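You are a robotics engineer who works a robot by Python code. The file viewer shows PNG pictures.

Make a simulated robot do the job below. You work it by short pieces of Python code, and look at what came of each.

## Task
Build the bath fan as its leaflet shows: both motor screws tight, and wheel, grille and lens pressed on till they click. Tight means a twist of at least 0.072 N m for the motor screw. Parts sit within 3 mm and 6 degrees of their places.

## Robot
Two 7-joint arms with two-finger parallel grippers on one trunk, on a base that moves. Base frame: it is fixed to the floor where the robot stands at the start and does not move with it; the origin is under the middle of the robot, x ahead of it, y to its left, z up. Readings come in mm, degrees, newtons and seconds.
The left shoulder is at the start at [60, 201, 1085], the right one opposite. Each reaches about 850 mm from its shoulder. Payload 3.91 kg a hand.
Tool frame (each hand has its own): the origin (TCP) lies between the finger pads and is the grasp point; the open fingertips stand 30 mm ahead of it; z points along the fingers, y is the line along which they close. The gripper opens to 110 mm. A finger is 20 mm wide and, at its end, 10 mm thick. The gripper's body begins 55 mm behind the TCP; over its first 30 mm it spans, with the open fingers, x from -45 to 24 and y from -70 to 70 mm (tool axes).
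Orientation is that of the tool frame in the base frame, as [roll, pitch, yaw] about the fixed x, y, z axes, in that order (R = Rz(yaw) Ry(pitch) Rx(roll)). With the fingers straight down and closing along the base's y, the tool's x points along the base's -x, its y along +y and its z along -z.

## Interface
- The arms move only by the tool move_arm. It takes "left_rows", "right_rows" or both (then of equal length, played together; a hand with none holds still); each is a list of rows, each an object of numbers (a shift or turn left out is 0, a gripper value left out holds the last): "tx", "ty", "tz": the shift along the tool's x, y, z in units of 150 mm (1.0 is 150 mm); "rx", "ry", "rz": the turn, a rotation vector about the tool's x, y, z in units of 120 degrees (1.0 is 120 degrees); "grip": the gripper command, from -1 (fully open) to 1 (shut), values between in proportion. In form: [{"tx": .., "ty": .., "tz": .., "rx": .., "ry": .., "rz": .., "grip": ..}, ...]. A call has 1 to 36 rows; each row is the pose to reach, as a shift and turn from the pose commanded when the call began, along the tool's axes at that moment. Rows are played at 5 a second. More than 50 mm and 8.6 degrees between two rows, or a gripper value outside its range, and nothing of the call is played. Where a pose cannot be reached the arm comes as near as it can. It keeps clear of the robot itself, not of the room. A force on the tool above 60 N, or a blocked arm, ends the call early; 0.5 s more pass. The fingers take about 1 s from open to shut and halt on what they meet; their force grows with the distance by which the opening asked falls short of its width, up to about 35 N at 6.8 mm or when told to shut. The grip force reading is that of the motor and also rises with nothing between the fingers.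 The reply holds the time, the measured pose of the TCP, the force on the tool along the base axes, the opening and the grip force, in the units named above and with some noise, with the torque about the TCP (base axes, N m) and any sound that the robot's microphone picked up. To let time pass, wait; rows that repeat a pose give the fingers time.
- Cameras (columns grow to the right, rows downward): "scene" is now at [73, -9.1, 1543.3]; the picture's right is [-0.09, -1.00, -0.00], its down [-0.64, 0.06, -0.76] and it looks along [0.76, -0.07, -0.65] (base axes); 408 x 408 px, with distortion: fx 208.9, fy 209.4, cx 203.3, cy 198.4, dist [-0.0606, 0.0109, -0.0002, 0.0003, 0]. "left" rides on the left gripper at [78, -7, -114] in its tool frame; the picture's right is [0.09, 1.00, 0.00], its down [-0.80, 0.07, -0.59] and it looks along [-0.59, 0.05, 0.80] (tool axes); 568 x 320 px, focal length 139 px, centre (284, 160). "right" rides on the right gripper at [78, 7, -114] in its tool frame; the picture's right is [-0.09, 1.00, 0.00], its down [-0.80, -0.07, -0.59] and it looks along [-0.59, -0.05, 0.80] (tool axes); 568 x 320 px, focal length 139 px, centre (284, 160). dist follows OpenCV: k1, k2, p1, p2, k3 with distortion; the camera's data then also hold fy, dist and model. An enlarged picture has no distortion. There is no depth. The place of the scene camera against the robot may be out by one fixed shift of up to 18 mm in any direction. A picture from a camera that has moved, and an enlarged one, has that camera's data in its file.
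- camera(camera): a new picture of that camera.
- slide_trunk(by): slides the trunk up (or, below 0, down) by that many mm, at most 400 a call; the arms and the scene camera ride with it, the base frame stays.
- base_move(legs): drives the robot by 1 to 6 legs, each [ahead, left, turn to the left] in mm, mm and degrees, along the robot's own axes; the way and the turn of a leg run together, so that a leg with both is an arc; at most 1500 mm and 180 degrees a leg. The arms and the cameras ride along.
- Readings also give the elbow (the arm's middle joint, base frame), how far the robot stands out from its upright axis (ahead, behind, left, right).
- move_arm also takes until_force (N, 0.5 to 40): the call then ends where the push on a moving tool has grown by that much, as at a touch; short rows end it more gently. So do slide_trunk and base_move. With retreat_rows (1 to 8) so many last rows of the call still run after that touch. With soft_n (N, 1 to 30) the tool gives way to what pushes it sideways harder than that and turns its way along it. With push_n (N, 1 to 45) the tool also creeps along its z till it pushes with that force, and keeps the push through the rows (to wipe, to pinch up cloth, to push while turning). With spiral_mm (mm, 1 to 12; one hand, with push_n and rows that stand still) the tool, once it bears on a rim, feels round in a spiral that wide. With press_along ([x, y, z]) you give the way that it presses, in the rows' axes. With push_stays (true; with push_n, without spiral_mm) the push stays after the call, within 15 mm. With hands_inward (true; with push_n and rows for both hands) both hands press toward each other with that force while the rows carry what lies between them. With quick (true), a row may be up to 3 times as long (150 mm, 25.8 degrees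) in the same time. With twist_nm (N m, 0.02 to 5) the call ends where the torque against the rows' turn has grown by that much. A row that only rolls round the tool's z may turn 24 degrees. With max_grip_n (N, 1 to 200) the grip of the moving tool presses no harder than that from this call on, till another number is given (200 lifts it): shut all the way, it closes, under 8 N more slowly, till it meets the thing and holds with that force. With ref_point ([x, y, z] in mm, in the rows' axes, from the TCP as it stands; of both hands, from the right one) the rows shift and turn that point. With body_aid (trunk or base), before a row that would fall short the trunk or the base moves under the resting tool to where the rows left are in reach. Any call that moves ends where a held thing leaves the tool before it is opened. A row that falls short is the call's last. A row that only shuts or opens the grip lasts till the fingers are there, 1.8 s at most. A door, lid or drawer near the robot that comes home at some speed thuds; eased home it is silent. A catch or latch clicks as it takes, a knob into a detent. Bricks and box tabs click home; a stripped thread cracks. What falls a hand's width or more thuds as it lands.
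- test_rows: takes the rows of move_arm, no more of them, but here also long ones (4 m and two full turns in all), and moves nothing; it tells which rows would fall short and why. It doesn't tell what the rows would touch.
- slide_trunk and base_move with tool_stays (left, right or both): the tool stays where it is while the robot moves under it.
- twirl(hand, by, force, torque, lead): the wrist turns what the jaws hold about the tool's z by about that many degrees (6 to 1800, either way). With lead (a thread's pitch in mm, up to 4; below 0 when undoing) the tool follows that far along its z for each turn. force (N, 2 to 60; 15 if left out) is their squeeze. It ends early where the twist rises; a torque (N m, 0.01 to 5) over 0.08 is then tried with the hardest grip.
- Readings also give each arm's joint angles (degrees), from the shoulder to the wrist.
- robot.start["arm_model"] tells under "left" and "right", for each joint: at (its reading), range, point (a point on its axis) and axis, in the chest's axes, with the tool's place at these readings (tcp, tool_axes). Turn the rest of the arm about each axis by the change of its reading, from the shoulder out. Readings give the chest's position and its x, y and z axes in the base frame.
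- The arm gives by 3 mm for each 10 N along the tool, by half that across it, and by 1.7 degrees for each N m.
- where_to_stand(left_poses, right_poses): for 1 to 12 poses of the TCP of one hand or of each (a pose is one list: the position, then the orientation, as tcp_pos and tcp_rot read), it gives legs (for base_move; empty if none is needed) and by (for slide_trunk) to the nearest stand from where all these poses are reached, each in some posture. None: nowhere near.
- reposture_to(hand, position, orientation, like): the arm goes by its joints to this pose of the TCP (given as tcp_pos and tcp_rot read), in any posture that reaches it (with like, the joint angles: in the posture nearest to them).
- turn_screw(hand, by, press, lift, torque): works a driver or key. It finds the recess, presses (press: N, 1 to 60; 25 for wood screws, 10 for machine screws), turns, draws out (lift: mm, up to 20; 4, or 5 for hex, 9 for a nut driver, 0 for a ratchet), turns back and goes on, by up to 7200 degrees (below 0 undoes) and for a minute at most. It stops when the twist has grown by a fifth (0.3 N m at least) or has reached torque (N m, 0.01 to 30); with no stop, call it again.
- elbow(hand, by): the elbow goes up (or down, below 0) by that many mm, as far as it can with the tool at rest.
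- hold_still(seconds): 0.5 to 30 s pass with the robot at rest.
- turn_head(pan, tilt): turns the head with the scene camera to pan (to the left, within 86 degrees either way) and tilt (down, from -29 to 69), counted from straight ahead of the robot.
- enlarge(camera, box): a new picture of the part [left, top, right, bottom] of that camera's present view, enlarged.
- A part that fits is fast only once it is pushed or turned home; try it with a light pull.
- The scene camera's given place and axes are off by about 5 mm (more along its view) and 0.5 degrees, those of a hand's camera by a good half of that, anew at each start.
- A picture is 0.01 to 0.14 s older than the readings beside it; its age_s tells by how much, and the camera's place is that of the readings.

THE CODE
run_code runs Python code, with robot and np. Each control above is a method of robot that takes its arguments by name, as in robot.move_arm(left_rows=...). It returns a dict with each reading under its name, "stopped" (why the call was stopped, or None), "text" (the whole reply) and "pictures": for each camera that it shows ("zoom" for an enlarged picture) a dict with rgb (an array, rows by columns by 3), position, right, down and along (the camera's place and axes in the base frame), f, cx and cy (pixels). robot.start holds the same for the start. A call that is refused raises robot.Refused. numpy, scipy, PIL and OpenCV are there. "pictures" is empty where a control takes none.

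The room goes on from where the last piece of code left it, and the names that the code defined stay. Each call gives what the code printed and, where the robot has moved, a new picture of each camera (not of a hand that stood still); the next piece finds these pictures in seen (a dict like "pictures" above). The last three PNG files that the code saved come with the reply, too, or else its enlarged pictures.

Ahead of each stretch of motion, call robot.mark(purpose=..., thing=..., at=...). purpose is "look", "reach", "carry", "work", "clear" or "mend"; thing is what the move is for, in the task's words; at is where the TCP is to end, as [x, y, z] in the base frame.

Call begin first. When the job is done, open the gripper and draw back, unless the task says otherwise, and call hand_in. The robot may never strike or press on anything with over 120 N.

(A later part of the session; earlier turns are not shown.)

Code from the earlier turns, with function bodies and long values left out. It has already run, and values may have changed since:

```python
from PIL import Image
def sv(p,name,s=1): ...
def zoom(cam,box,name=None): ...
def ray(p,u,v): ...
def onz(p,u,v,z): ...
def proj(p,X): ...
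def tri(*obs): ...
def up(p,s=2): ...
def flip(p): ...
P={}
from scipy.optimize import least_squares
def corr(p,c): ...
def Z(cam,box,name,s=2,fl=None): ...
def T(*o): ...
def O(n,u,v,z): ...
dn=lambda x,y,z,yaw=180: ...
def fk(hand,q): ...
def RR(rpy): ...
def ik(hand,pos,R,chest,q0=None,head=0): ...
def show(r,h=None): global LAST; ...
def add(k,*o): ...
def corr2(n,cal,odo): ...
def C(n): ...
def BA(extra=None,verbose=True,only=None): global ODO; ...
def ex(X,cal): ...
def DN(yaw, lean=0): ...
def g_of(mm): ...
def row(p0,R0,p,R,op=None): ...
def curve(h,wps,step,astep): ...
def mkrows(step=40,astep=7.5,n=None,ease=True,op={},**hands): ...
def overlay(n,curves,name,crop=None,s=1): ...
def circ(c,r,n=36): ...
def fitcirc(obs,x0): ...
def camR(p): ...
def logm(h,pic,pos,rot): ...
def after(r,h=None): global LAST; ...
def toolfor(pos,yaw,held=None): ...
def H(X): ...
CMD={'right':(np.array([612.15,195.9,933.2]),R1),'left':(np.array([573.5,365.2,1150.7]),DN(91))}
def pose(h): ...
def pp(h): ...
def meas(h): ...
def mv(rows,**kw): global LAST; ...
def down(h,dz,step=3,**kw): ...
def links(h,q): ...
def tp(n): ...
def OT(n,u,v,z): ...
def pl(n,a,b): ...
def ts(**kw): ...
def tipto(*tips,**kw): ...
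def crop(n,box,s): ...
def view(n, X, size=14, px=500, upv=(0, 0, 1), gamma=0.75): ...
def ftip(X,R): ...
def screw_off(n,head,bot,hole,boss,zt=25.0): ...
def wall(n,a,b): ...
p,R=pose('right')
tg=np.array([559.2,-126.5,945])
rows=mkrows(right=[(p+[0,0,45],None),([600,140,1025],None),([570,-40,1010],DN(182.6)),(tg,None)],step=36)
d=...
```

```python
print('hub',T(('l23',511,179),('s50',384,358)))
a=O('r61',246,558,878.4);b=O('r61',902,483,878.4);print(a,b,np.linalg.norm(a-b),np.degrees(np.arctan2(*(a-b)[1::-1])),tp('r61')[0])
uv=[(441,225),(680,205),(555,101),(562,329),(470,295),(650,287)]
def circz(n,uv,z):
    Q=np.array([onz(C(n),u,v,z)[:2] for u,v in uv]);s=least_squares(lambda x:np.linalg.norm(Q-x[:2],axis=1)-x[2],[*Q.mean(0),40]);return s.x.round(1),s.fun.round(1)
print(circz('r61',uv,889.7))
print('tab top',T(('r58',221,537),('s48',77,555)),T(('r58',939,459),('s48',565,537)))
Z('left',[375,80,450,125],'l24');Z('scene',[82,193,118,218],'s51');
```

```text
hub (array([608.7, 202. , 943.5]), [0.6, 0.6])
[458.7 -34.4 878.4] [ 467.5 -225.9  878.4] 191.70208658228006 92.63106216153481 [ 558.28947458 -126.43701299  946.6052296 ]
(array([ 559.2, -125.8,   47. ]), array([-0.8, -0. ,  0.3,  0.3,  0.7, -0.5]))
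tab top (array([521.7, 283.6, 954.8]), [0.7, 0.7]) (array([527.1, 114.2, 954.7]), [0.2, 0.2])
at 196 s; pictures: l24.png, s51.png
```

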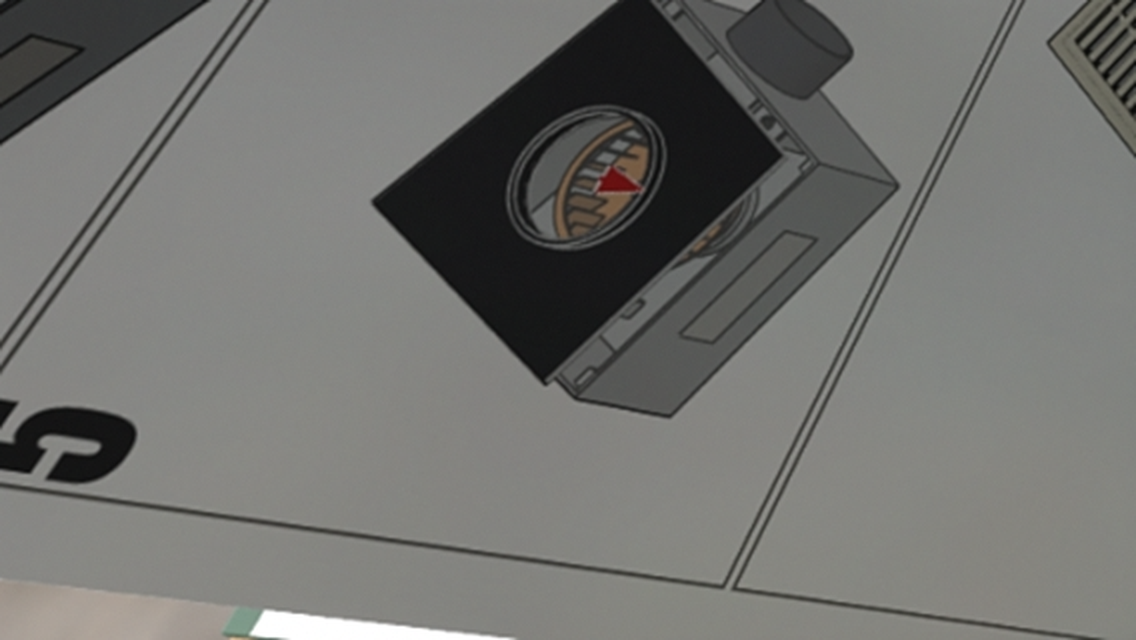

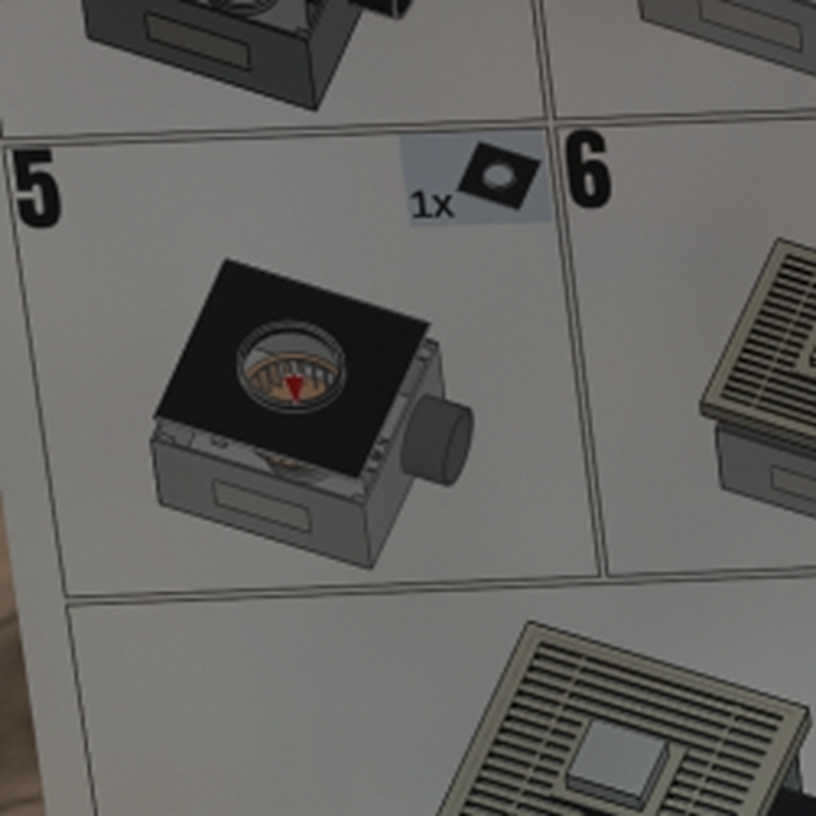

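```python
p,R=pose('right')
GP=p+[0.6,0.6,-36]
robot.mark(purpose='reach',thing='inlet plate',at=GP.round().tolist())
r=mv(mkrows(right=[(GP,None)],step=14))
r=mv({'right_rows':[{'grip':1}]})
Z('right',[114,0,454,190],'r62');
```

```text
time_s: 196.9
right_force: [0.2, 0.7, 0.4]
right_moment: [-0.01, 0.02, -0.04]
right_opening: 109.6
right_grip_force: 0.2
right_joint angles: [-21.3, 38.5, -8.5, 110.3, -22.8, 38.9, 35.4]
right_elbow: [403.6, -247.3, 1360.8]
right joints allow a turn about the tool's z of: [210.0, -240.0]
chest position: [130.9, -47.4, 1084.3]
right cam [ 559.9 -125.9  909.2] [-1.8000e+02 -1.4000e-01 -1.7746e+02] read [561.7, -124.1, 909.8] [-180.0, -0.1, -177.5] cmd [ 559.8 -125.9  909. ] [ 180.     0.  -177.4]
time_s: 198.2
right_force: [-0.4, 0.9, 2.3]
right_mean force: [-0.01, 0.0, 0.85]
right_moment: [0.26, 0.14, 0.09]
right_opening: 93.4
right_grip_force: 35.0
right_joint angles: [-21.4, 38.4, -8.7, 110.5, -23.0, 38.6, 35.5]
right_elbow: [405.3, -246.6, 1358.1]
right joints allow a turn about the tool's z of: [210.0, -240.0]
chest position: [130.8, -47.4, 1084.3]
right cam [ 559.7 -125.8  909.5] [-1.7999e+02  3.0000e-02 -1.7746e+02] read [561.2, -124.3, 909.8] [-179.9, 0.1, -177.4] cmd [ 559.8 -125.9  909. ] [ 180.     0.  -177.4]
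at 198 s; pictures: scene, right, r62.png
```

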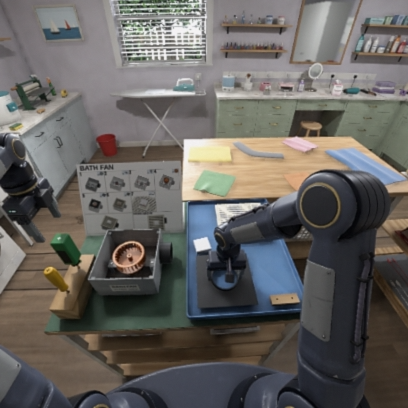

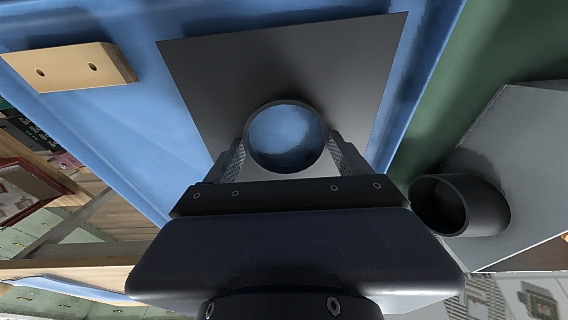

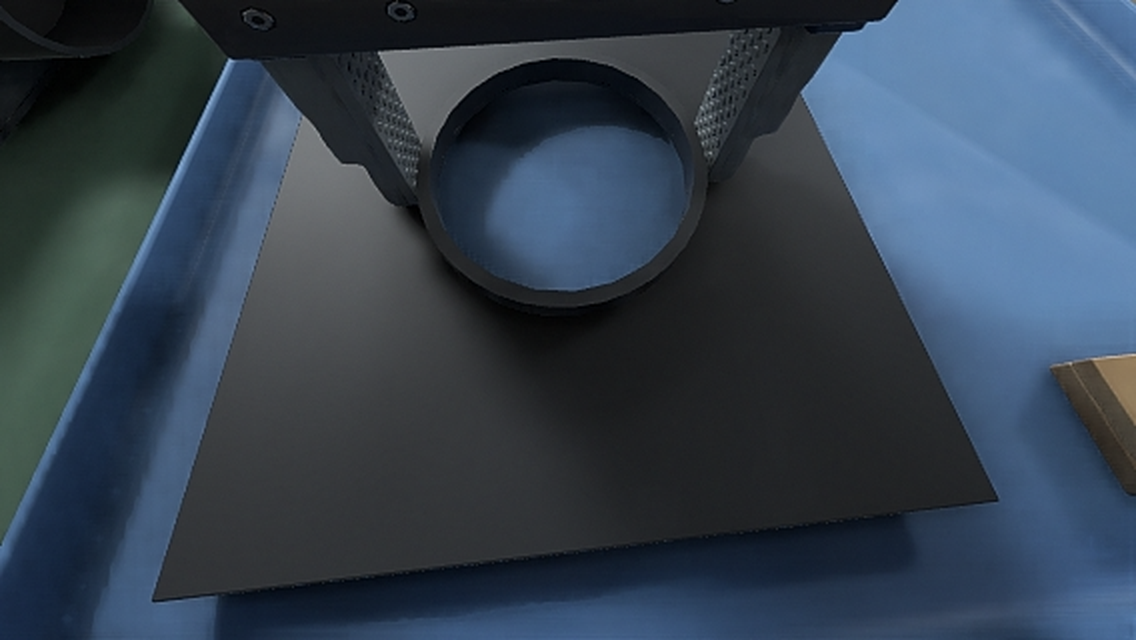

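```python
a=O('r62',152,601,878.4);b=O('r62',999,500,878.4);print(a,b,np.linalg.norm(a-b),np.degrees(np.arctan2(*(a-b)[1::-1])),tp('r62')[0])
tg=np.array([608.8,201.2,1007])
robot.mark(purpose='carry',thing='inlet plate',at=tg.round().tolist())
rows=mkrows(right=[(GP+[0,0,35],None),([570,-60,1022],None),([603,165,1030],DN(181.6)),(tg,None)],step=34)
r=mv(rows)
Z('right',[114,0,454,190],'r63');Z('scene',[83,210,178,305],'s52');Z('left',[224,110,344,185],'l25');
```

```text
[458.7 -35.3 878.4] [ 467.8 -226.2  878.4] 191.11677058803605 92.72916294908127 [ 559.6821159  -125.84120648  909.48628417]
time_s: 201.8
right_force: [0.6, 0.0, -0.6]
right_moment: [0.0, -0.01, 0.0]
right_opening: 93.4
right_grip_force: 35.0
right_joint angles: [-44.9, 72.3, -1.0, 40.1, -13.3, 81.8, 51.4]
right_elbow: [419.3, -48.7, 1259.1]
right joints allow a turn about the tool's z of: [130.0, -230.0]
chest position: [131.8, -47.1, 1084.7]
right cam [ 609.3  201.6 1009.8] [ 1.7976e+02  1.0000e-02 -1.7858e+02] read [609.5, 202.4, 1009.7] [179.8, 0.0, -178.6] cmd [ 608.8  201.2 1007. ] [ 180.     0.  -178.4]
at 202 s; pictures: scene, right, r63.png, s52.png, l25.png
```

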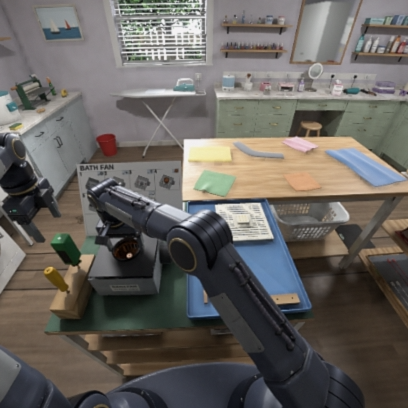

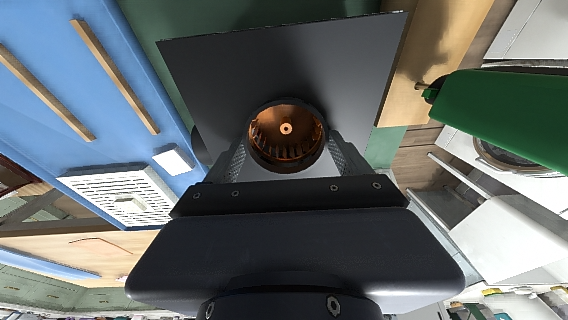

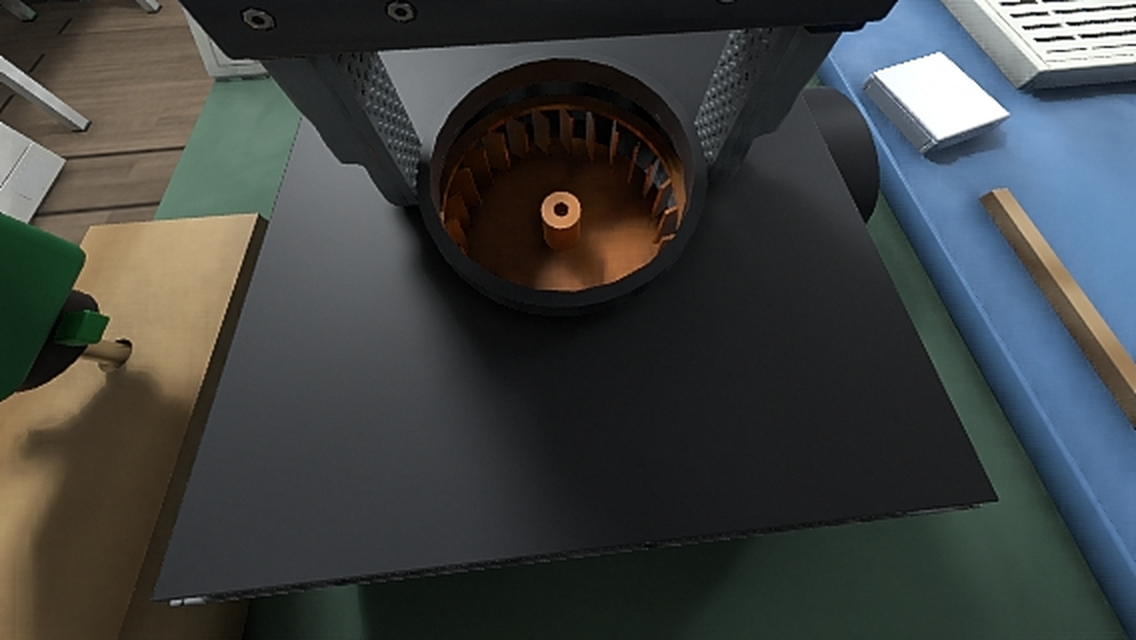

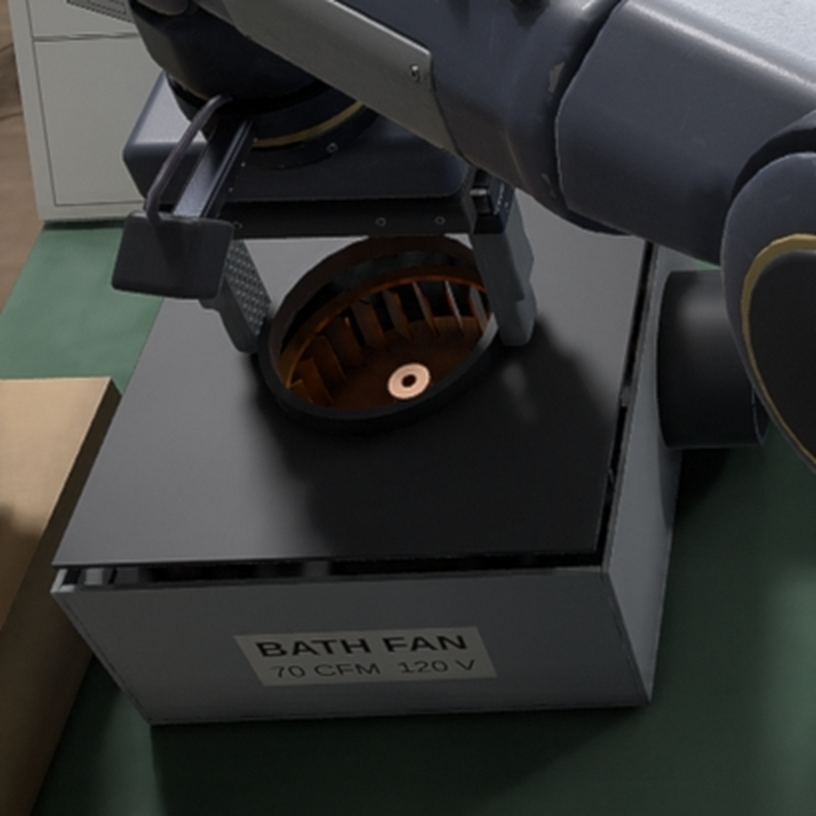

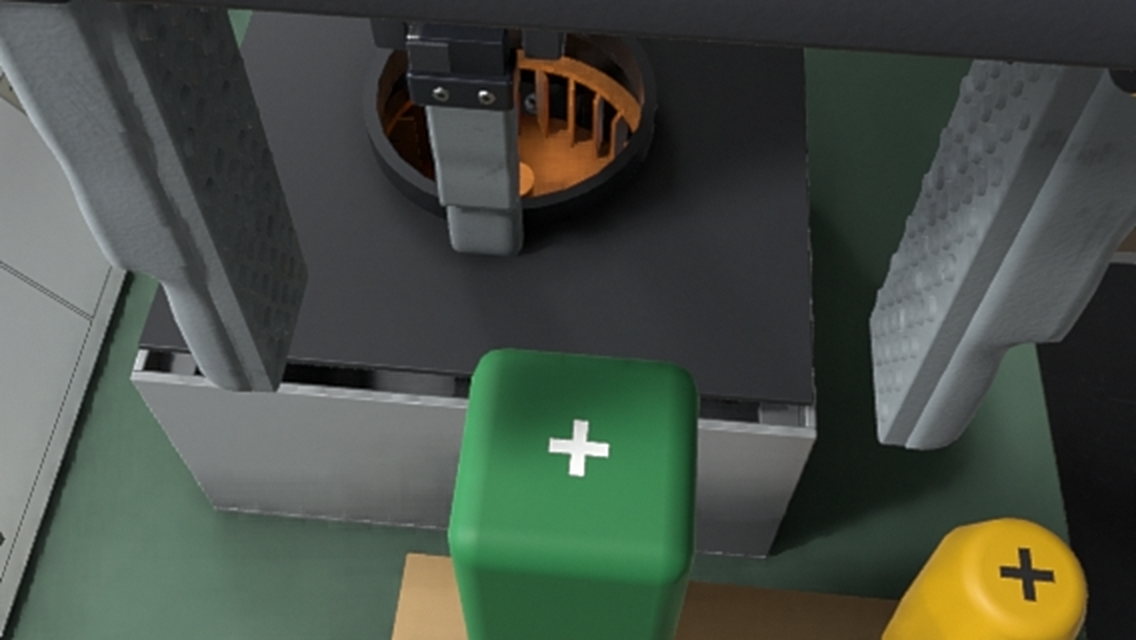

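```python
def edge(n,a,b,z,half):
    A=onz(C(n),*a,z);B=onz(C(n),*b,z);L=np.linalg.norm(B-A);u=(B-A)/L;v=np.array([-u[1],u[0],0])
    return ((A+B)/2+half*v).round(1),round(np.degrees(np.arctan2(u[1],u[0]))%90,2),round(L,1)
print('NL',T(('s52',52,564),('l25',813,403),('r63',152,601)),T(('s52',51,592),('l25',817,436)))
zp=978.5
print('scene plate',edge('s52',(52,564),(597,551),zp,95.9),'housing',edge('s52',(51,592),(608,571),965.8,99.5))
print('left plate',edge('l25',(137,344),(813,403),zp,95.9),'housing',edge('l25',(131,377),(817,436),965.8,99.5))
print('right plate',edge('r63',(152,601),(999,500),zp,95.9),'housing',edge('r63',(168,606),(984,507),965.8,99.5),'hub',O('r63',561,209,943.3))
Z('scene',[85,268,165,290],'s53');Z('right',[150,0,420,60],'r64');
```

```text
NL (array([509.4, 294.7, 978.6]), [0.7, 1.2, 0.6]) (array([505.7, 298.3, 965.8]), [0.8, 0.8])
scene plate (array([607.5, 199.2, 978.5]), np.float64(0.88), np.float64(193.6)) housing (array([608.9, 201.4, 965.8]), np.float64(1.72), np.float64(199.2))
left plate (array([606.7, 201.6, 978.5]), np.float64(1.42), np.float64(192.2)) housing (array([607.5, 202.1, 965.8]), np.float64(1.6), np.float64(199.7))
right plate (array([608.6, 201.8, 978.5]), np.float64(1.66), np.float64(191.4)) housing (array([609.5, 201.9, 965.8]), np.float64(1.72), np.float64(199.7)) hub [609.7 202.  943.3]
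at 202 s; pictures: s53.png, r64.png
```

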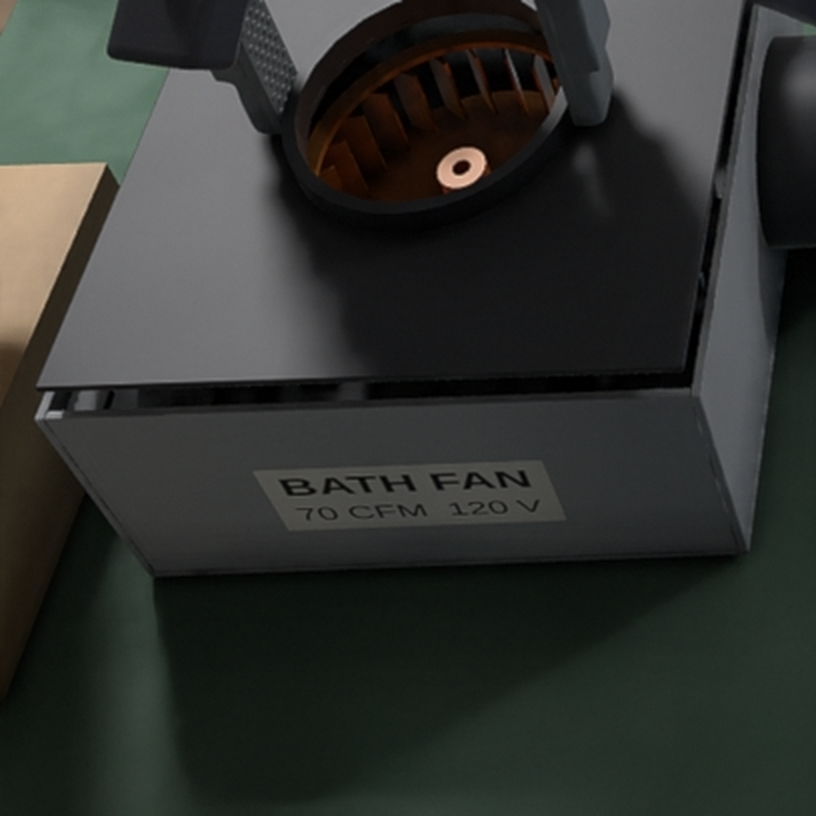

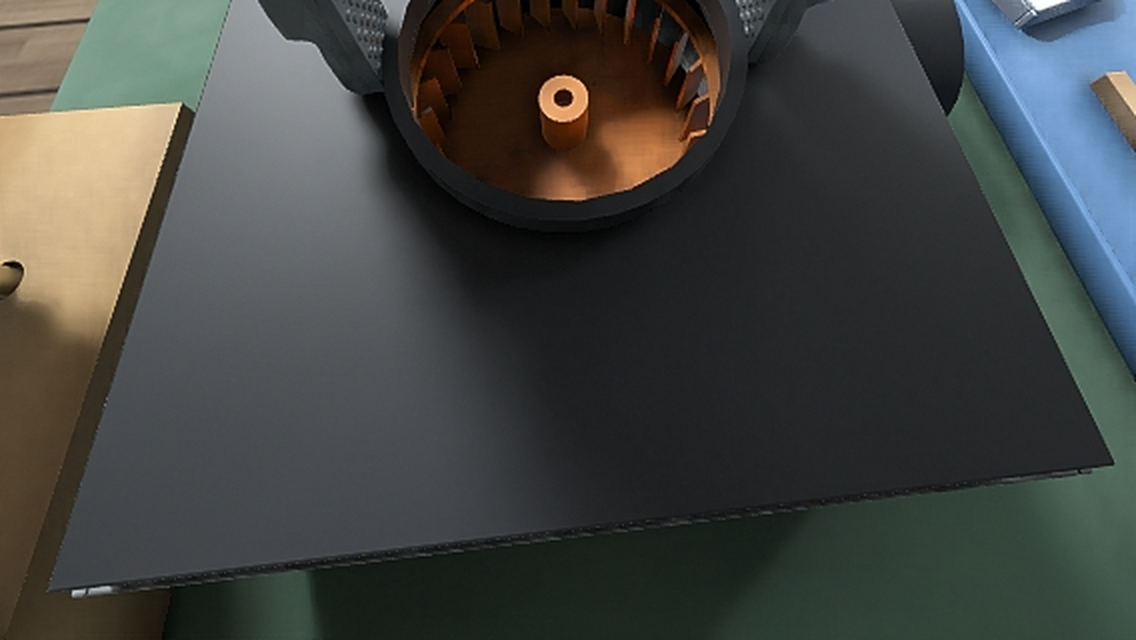

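```python
p,R=pose('right');R1=RR([0,0,0.1])@R
robot.mark(purpose='carry',thing='inlet plate',at=[610,201,988])
r=mv(mkrows(right=[(p+[0.8,0.3,-5],R1),(p+[0.8,0.3,-25],None)],step=2.5,ease=False),until_force=4)
Z('right',[114,0,454,190],'r65');Z('scene',[83,210,178,305],'s54');Z('left',[224,110,344,185],'l26');
```

```text
time_s: 204.0
right_force: [-0.5, 0.2, 0.4]
right_moment: [-0.11, 0.1, 0.01]
right_opening: 93.4
right_grip_force: 34.9
right_joint angles: [-44.6, 73.3, -1.1, 40.8, -13.3, 80.3, 51.4]
right_elbow: [424.5, -47.1, 1253.0]
right joints allow a turn about the tool's z of: [130.0, -230.0]
chest position: [131.8, -47.1, 1084.6]
stopped in row 9 (right hand): the force on the tool changed by as much as was asked; the commanded pose now lies on the row's line, as far along as the tool got
right cam [609.5 202.4 994.2] [-1.7999e+02 -5.0000e-02 -1.7859e+02] read [609.1, 201.2, 994.7] [180.0, -0.1, -178.4] cmd [609.6 201.5 994.4] [-180.     0.  -178.3]
at 204 s; pictures: scene, right, r65.png, s54.png, l26.png
```

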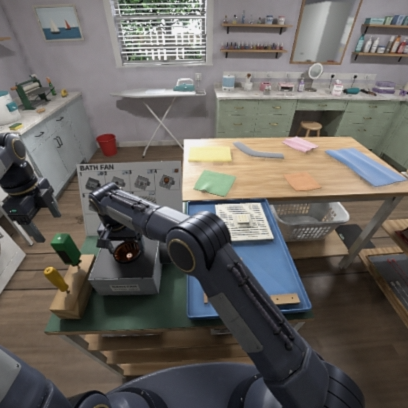

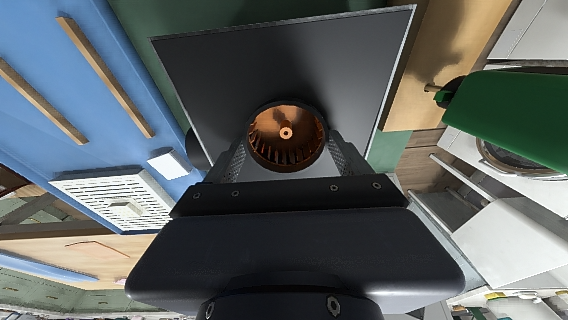

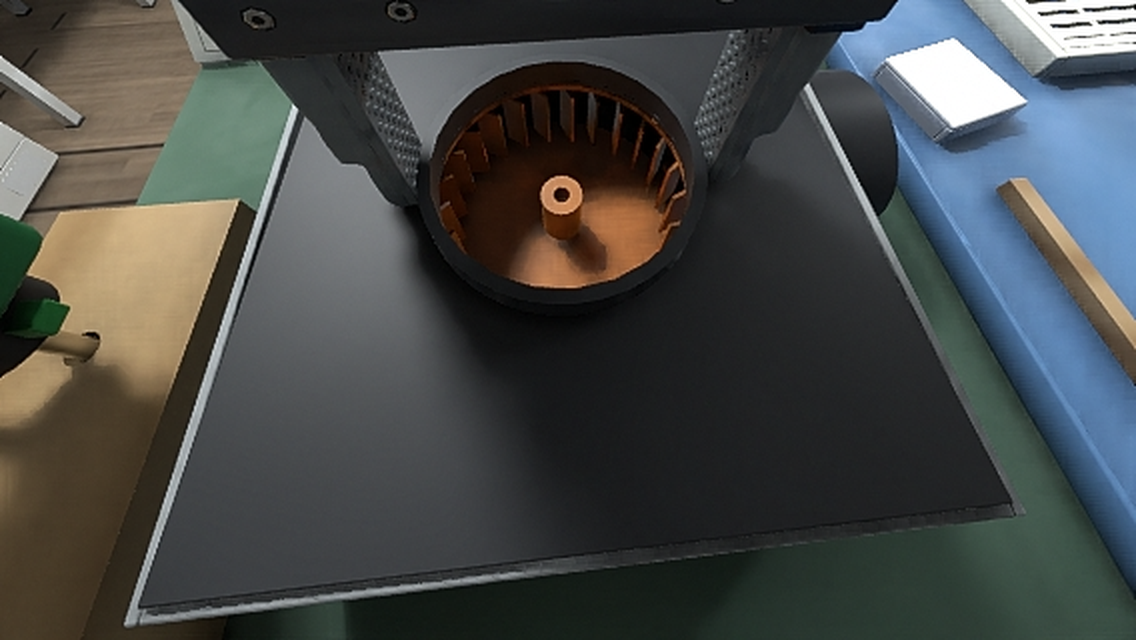

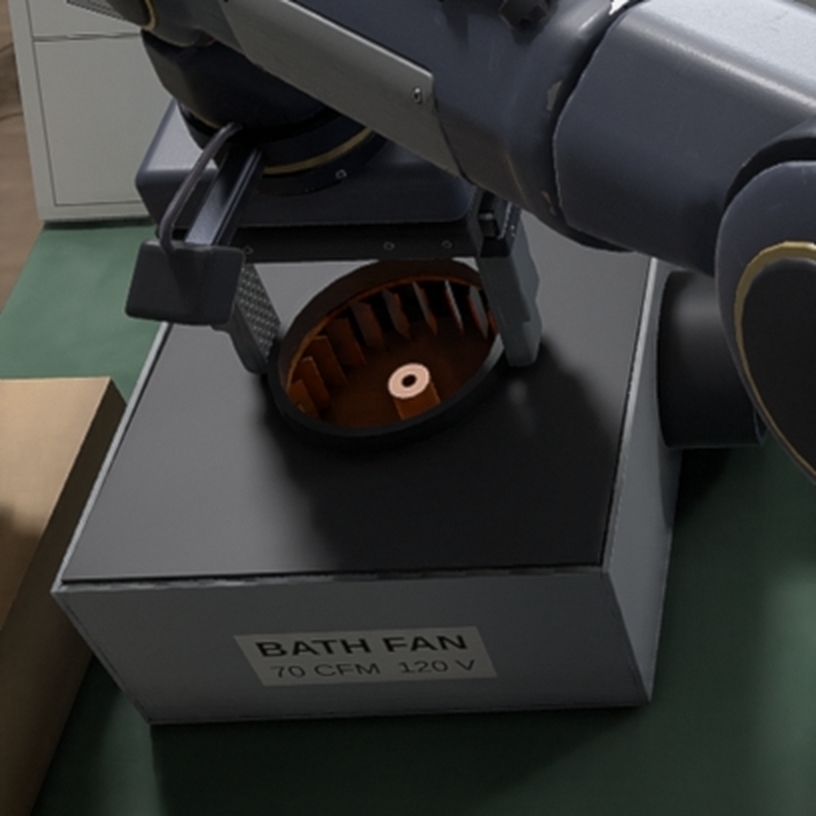

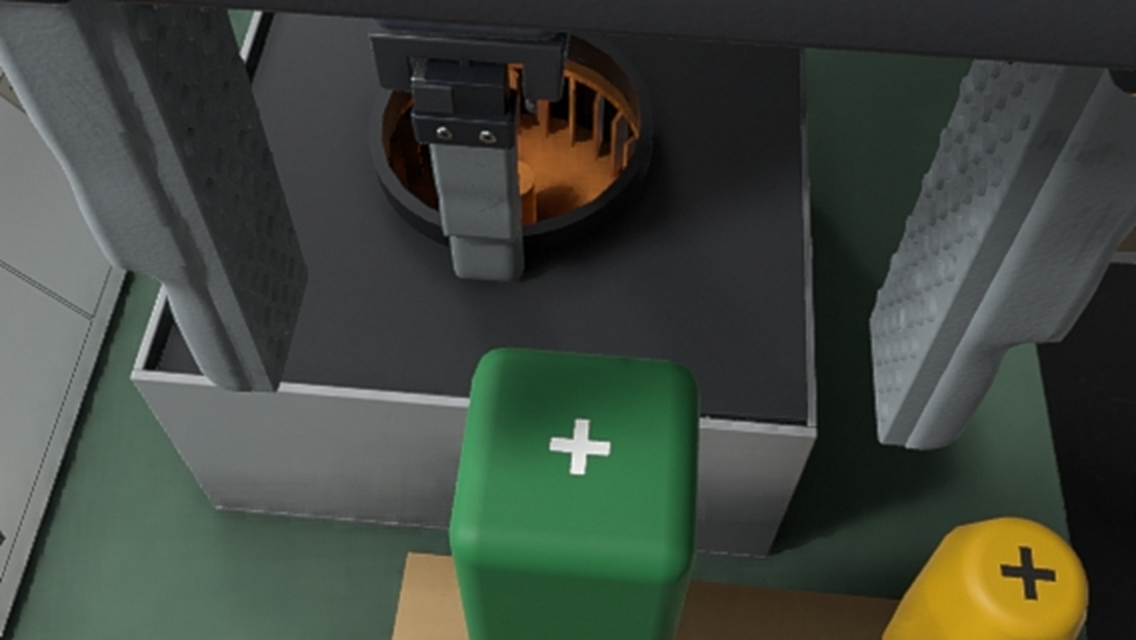

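```python
def bright(n,g=0.55):
    Image.fromarray((255*(P[n]['rgb']/255.)**g).astype(np.uint8)).save(n+'.png')
Z('right',[140,25,220,70],'r66');bright('r66');Z('right',[350,0,430,45],'r67');bright('r67');Z('right',[140,20,300,190],'r68');bright('r68')
```

```text
at 204 s; pictures: r66.png, r67.png, r68.png
```

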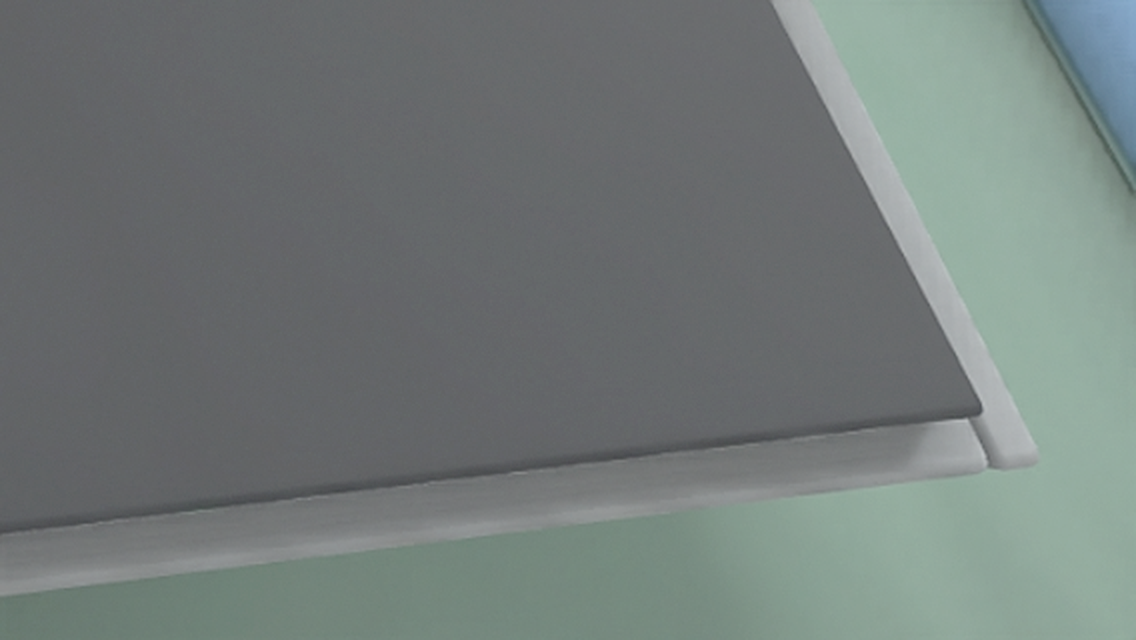

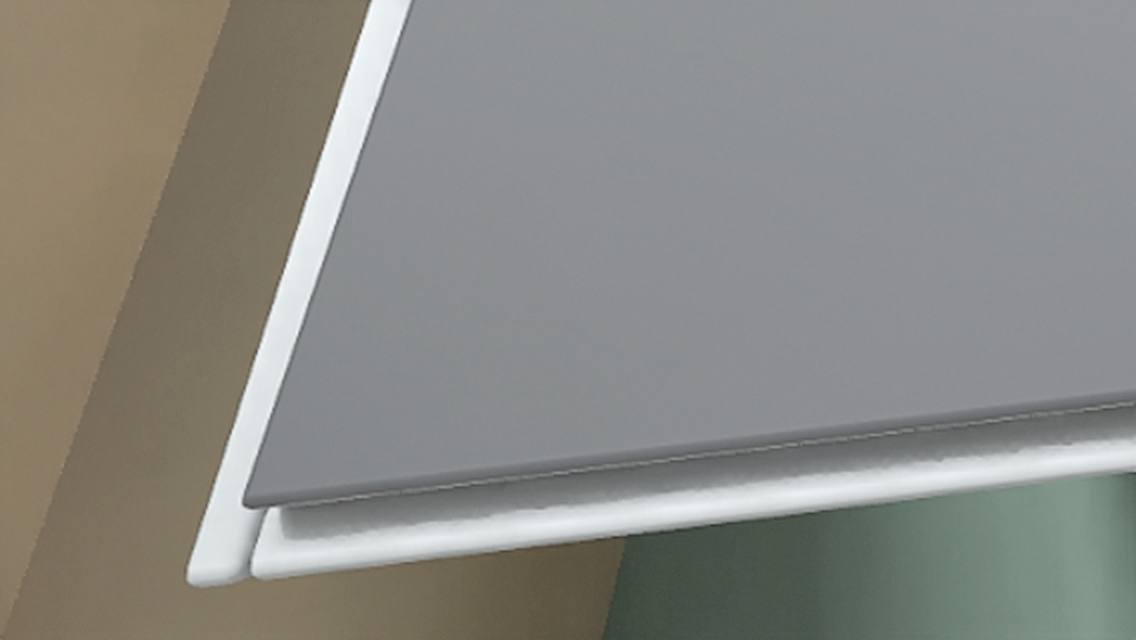

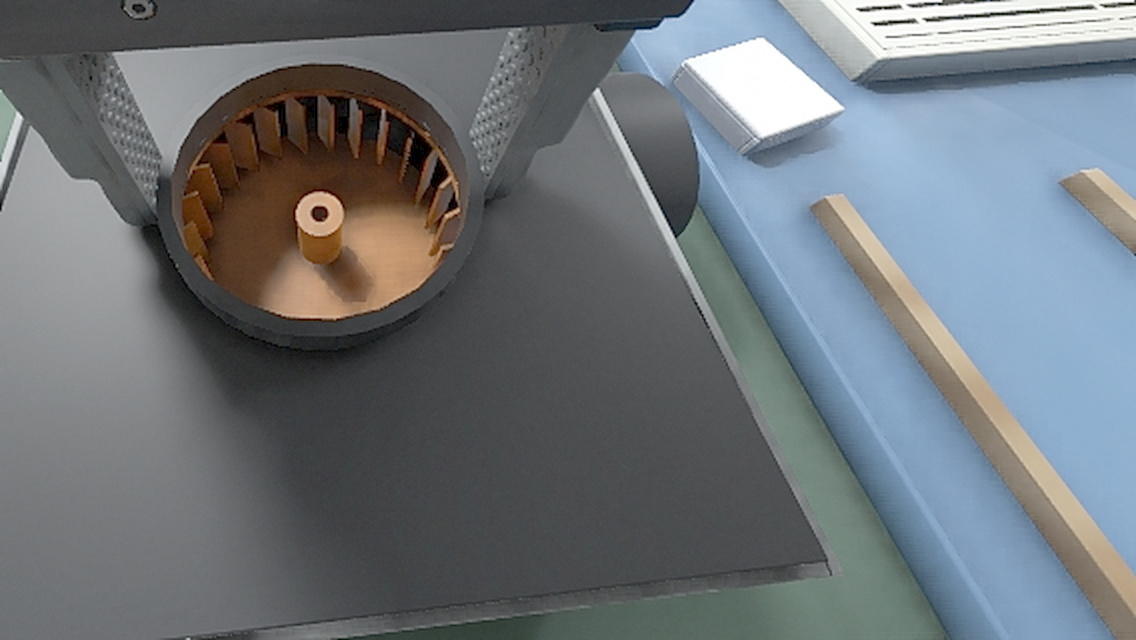

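```python
hl=onz(C('r67'),185,587,965.8);hr=onz(C('r66'),1042,464,965.8);u=(hr-hl)/np.linalg.norm(hr-hl);v=np.array([-u[1],u[0],0]);print(np.linalg.norm(hr-hl))
for z in (966,967,968,969):
    a=onz(C('r67'),241,507,z);b=onz(C('r66'),986,414,z);print(z,np.linalg.norm(a-b).round(1),'left',((a-hl)@u).round(2),((a-hl)@v).round(2),'right',((hr-b)@u).round(2),((b-hr)@v).round(2))
print('wall thickness',(onz(C('r67'),251,578,965.8)-hl)@u,(hr-onz(C('r66'),989,469,965.8))@u)
print('far',O('l26',131,377,965.8),O('l26',157,366,959),O('l26',146,369,965.8))
```

```text
196.6598883301056
966 193.3 left 1.61 2.58 right 1.8 2.22
967 191.9 left 2.27 2.72 right 2.52 2.36
968 190.5 left 2.92 2.86 right 3.24 2.5
969 189.1 left 3.58 3.0 right 3.96 2.64
wall thickness 3.050395275349545 2.9562899942763443
far [704.6 304.6 965.8] [701.2 297.  959. ] [701.1 301.6 965.8]
at 204 s; pictures: none, as the robot has not moved
```

```python
p,R=pose('right');R1=RR([0,0,0.1])@R
robot.mark(purpose='mend',thing='inlet plate',at=[611,201,988])
r=mv(mkrows(right=[(p+[1.2,0,0],R1),(p+[1.2,0,-0.8],R1),(p+[1.0,0,-9],None)],step=1.2,ease=False),until_force=6)
Z('right',[114,0,454,190],'r69');bright('r69',.7);Z('scene',[83,210,178,305],'s55');Z('left',[224,110,344,185],'l27');
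```

```text
time_s: 206.3
right_force: [-1.5, -2.0, 0.6]
right_moment: [0.09, 0.05, -0.08]
right_opening: 93.4
right_grip_force: 34.8
right_joint angles: [-44.5, 73.9, -1.1, 40.5, -13.4, 80.0, 51.1]
right_elbow: [423.7, -43.2, 1248.9]
right joints allow a turn about the tool's z of: [130.0, -230.0]
chest position: [131.7, -47.2, 1084.6]
stopped in row 9 (right hand): the force on the tool changed by as much as was asked; the commanded pose now lies on the row's line, as far along as the tool got
right cam [609.5 201.7 988.9] [-179.94   -0.19 -178.27] read [611.7, 203.4, 991.0] [180.0, -0.1, -178.3] cmd [610.6 201.5 989.9] [-180.     0.  -178.2]
at 206 s; pictures: scene, right, r69.png, s55.png, l27.png
```

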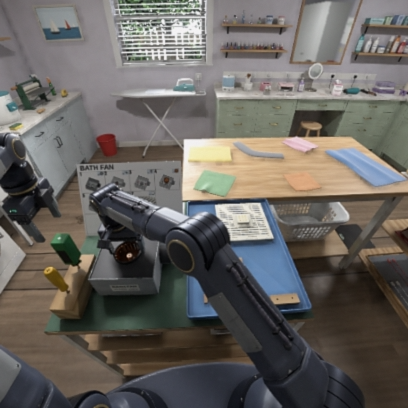

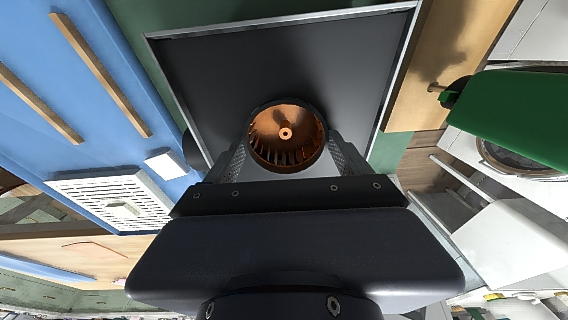

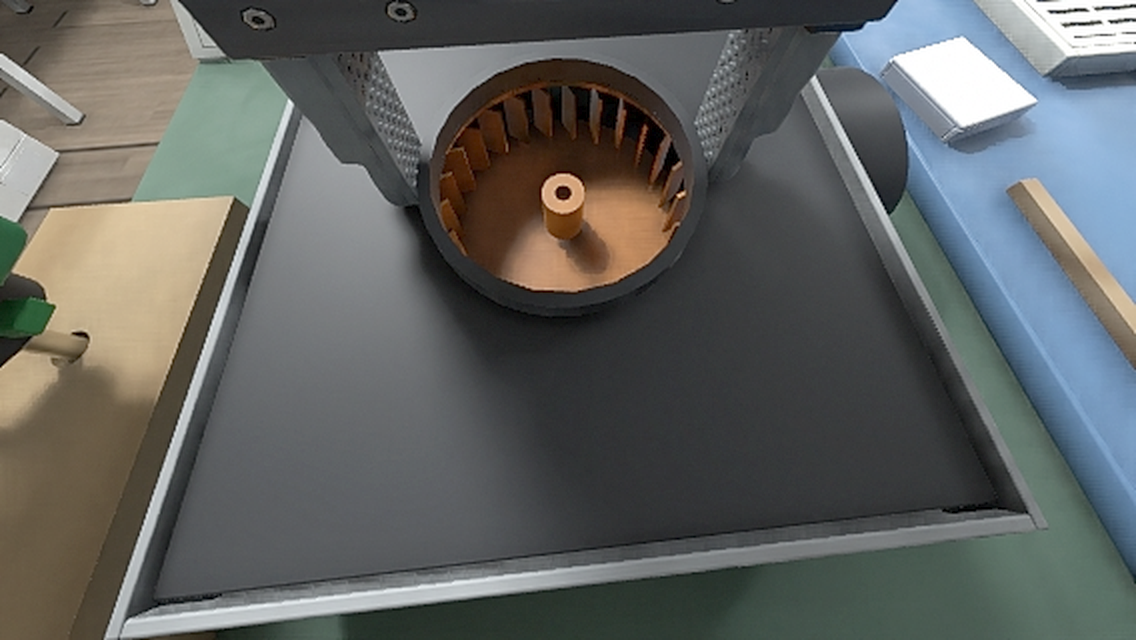

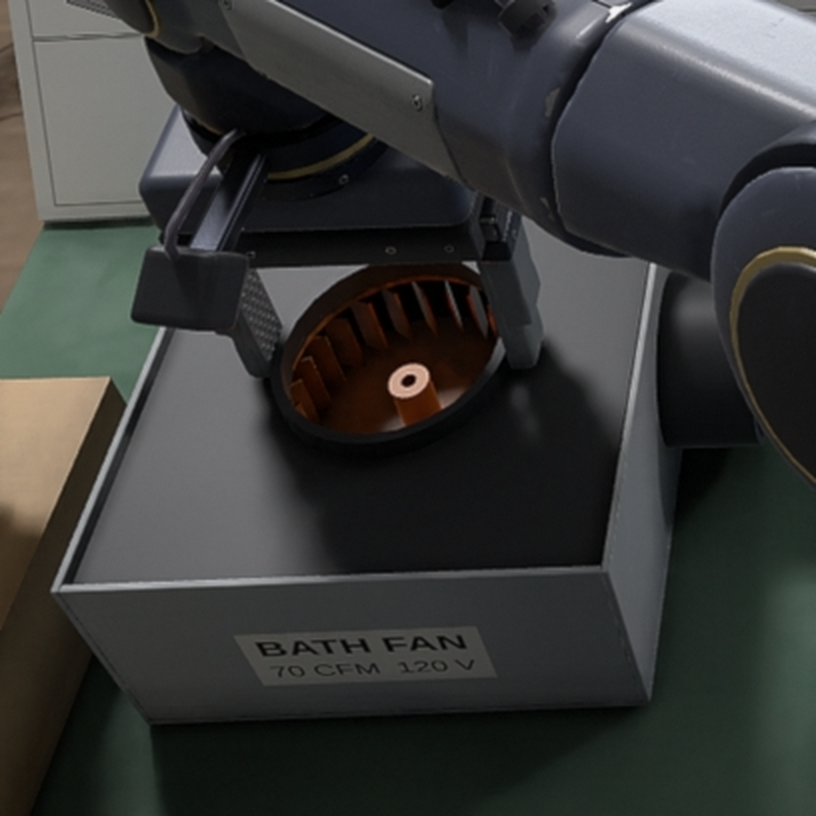

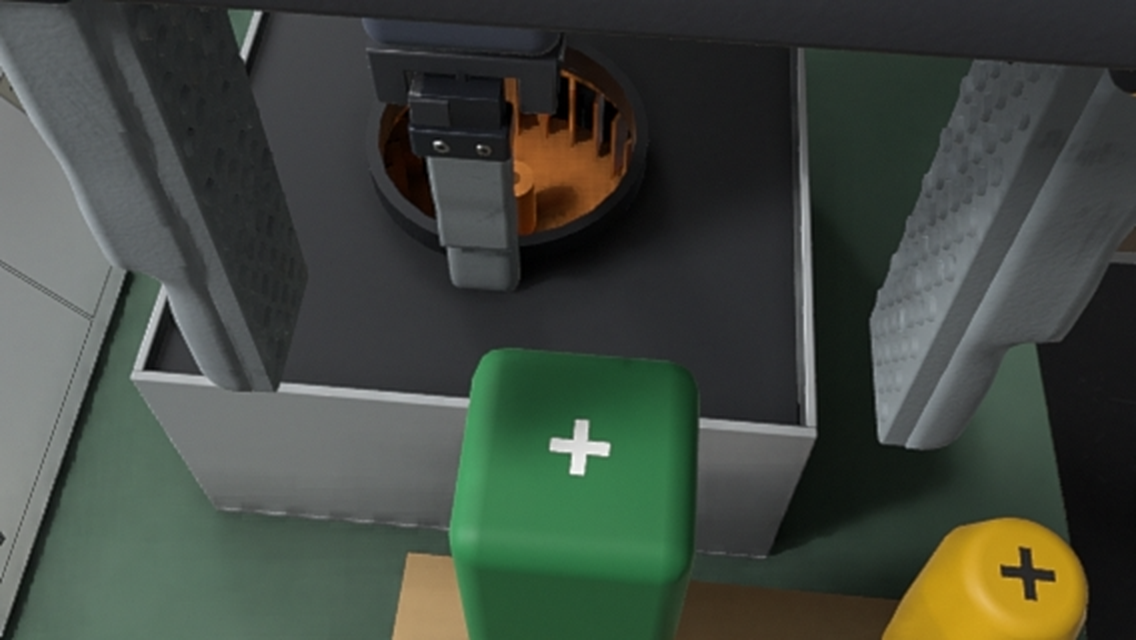

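```python
robot.mark(purpose='clear',thing='inlet plate',at=[611,201,1020])
r=mv({'right_rows':[{'grip':-1}]})
p,R=pose('right')
tg=np.array([826.5,-225.7,950])
robot.mark(purpose='reach',thing='grille',at=tg.round().tolist())
rows=mkrows(right=[(p+[0,-2,28],None),([660,0,1025],None),([795,-195,990],DN(182.7)),(tg,None)],step=38)
for i,d in enumerate(rows['right_rows']):
    if i>=3: d['grip']=g_of(68)
print(robot.test_rows(**rows)['text'])
r=mv(rows)
Z('right',[114,0,454,190],'r70');Z('scene',[83,210,178,305],'s56');Z('scene',[185,190,285,290],'s57');
```

```text
time_s: 207.7
right_force: [0.8, 0.5, 0.4]
right_mean force: [-0.06, -0.37, 0.0]
right_moment: [0.0, 0.0, -0.01]
right_opening: 109.9
right_grip_force: 0.1
right_joint angles: [-44.4, 73.6, -1.2, 40.9, -13.4, 79.9, 51.1]
right_elbow: [423.0, -45.7, 1251.7]
right joints allow a turn about the tool's z of: [130.0, -230.0]
chest position: [131.8, -47.1, 1084.7]
right cam [611.4 201.5 992.3] [-1.7997e+02 -1.1000e-01 -1.7838e+02] read [610.1, 201.7, 990.3] [-179.9, -0.1, -178.3] cmd [610.6 201.5 989.9] [-180.     0.  -178.2]
every row is in reach
time_s: 212.2
right_force: [0.6, -0.1, 0.5]
right_moment: [-0.02, 0.01, -0.01]
right_opening: 67.9
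right_grip_force: 0.1
right_joint angles: [-0.9, 66.0, -5.4, 34.6, -15.2, 79.1, 4.0]
right_elbow: [518.9, -259.7, 1217.1]
right joints allow a turn about the tool's z of: [180.0, -180.0]
chest position: [132.9, -47.7, 1083.7]
right cam [ 825.  -225.6  950.1] [ 1.7979e+02  1.6000e-01 -1.7768e+02] read [825.7, -224.0, 952.0] [179.9, 0.2, -177.6] cmd [ 826.5 -225.7  950. ] [ 180.     0.  -177.3]
at 212 s; pictures: scene, right, r70.png, s56.png, s57.png
```

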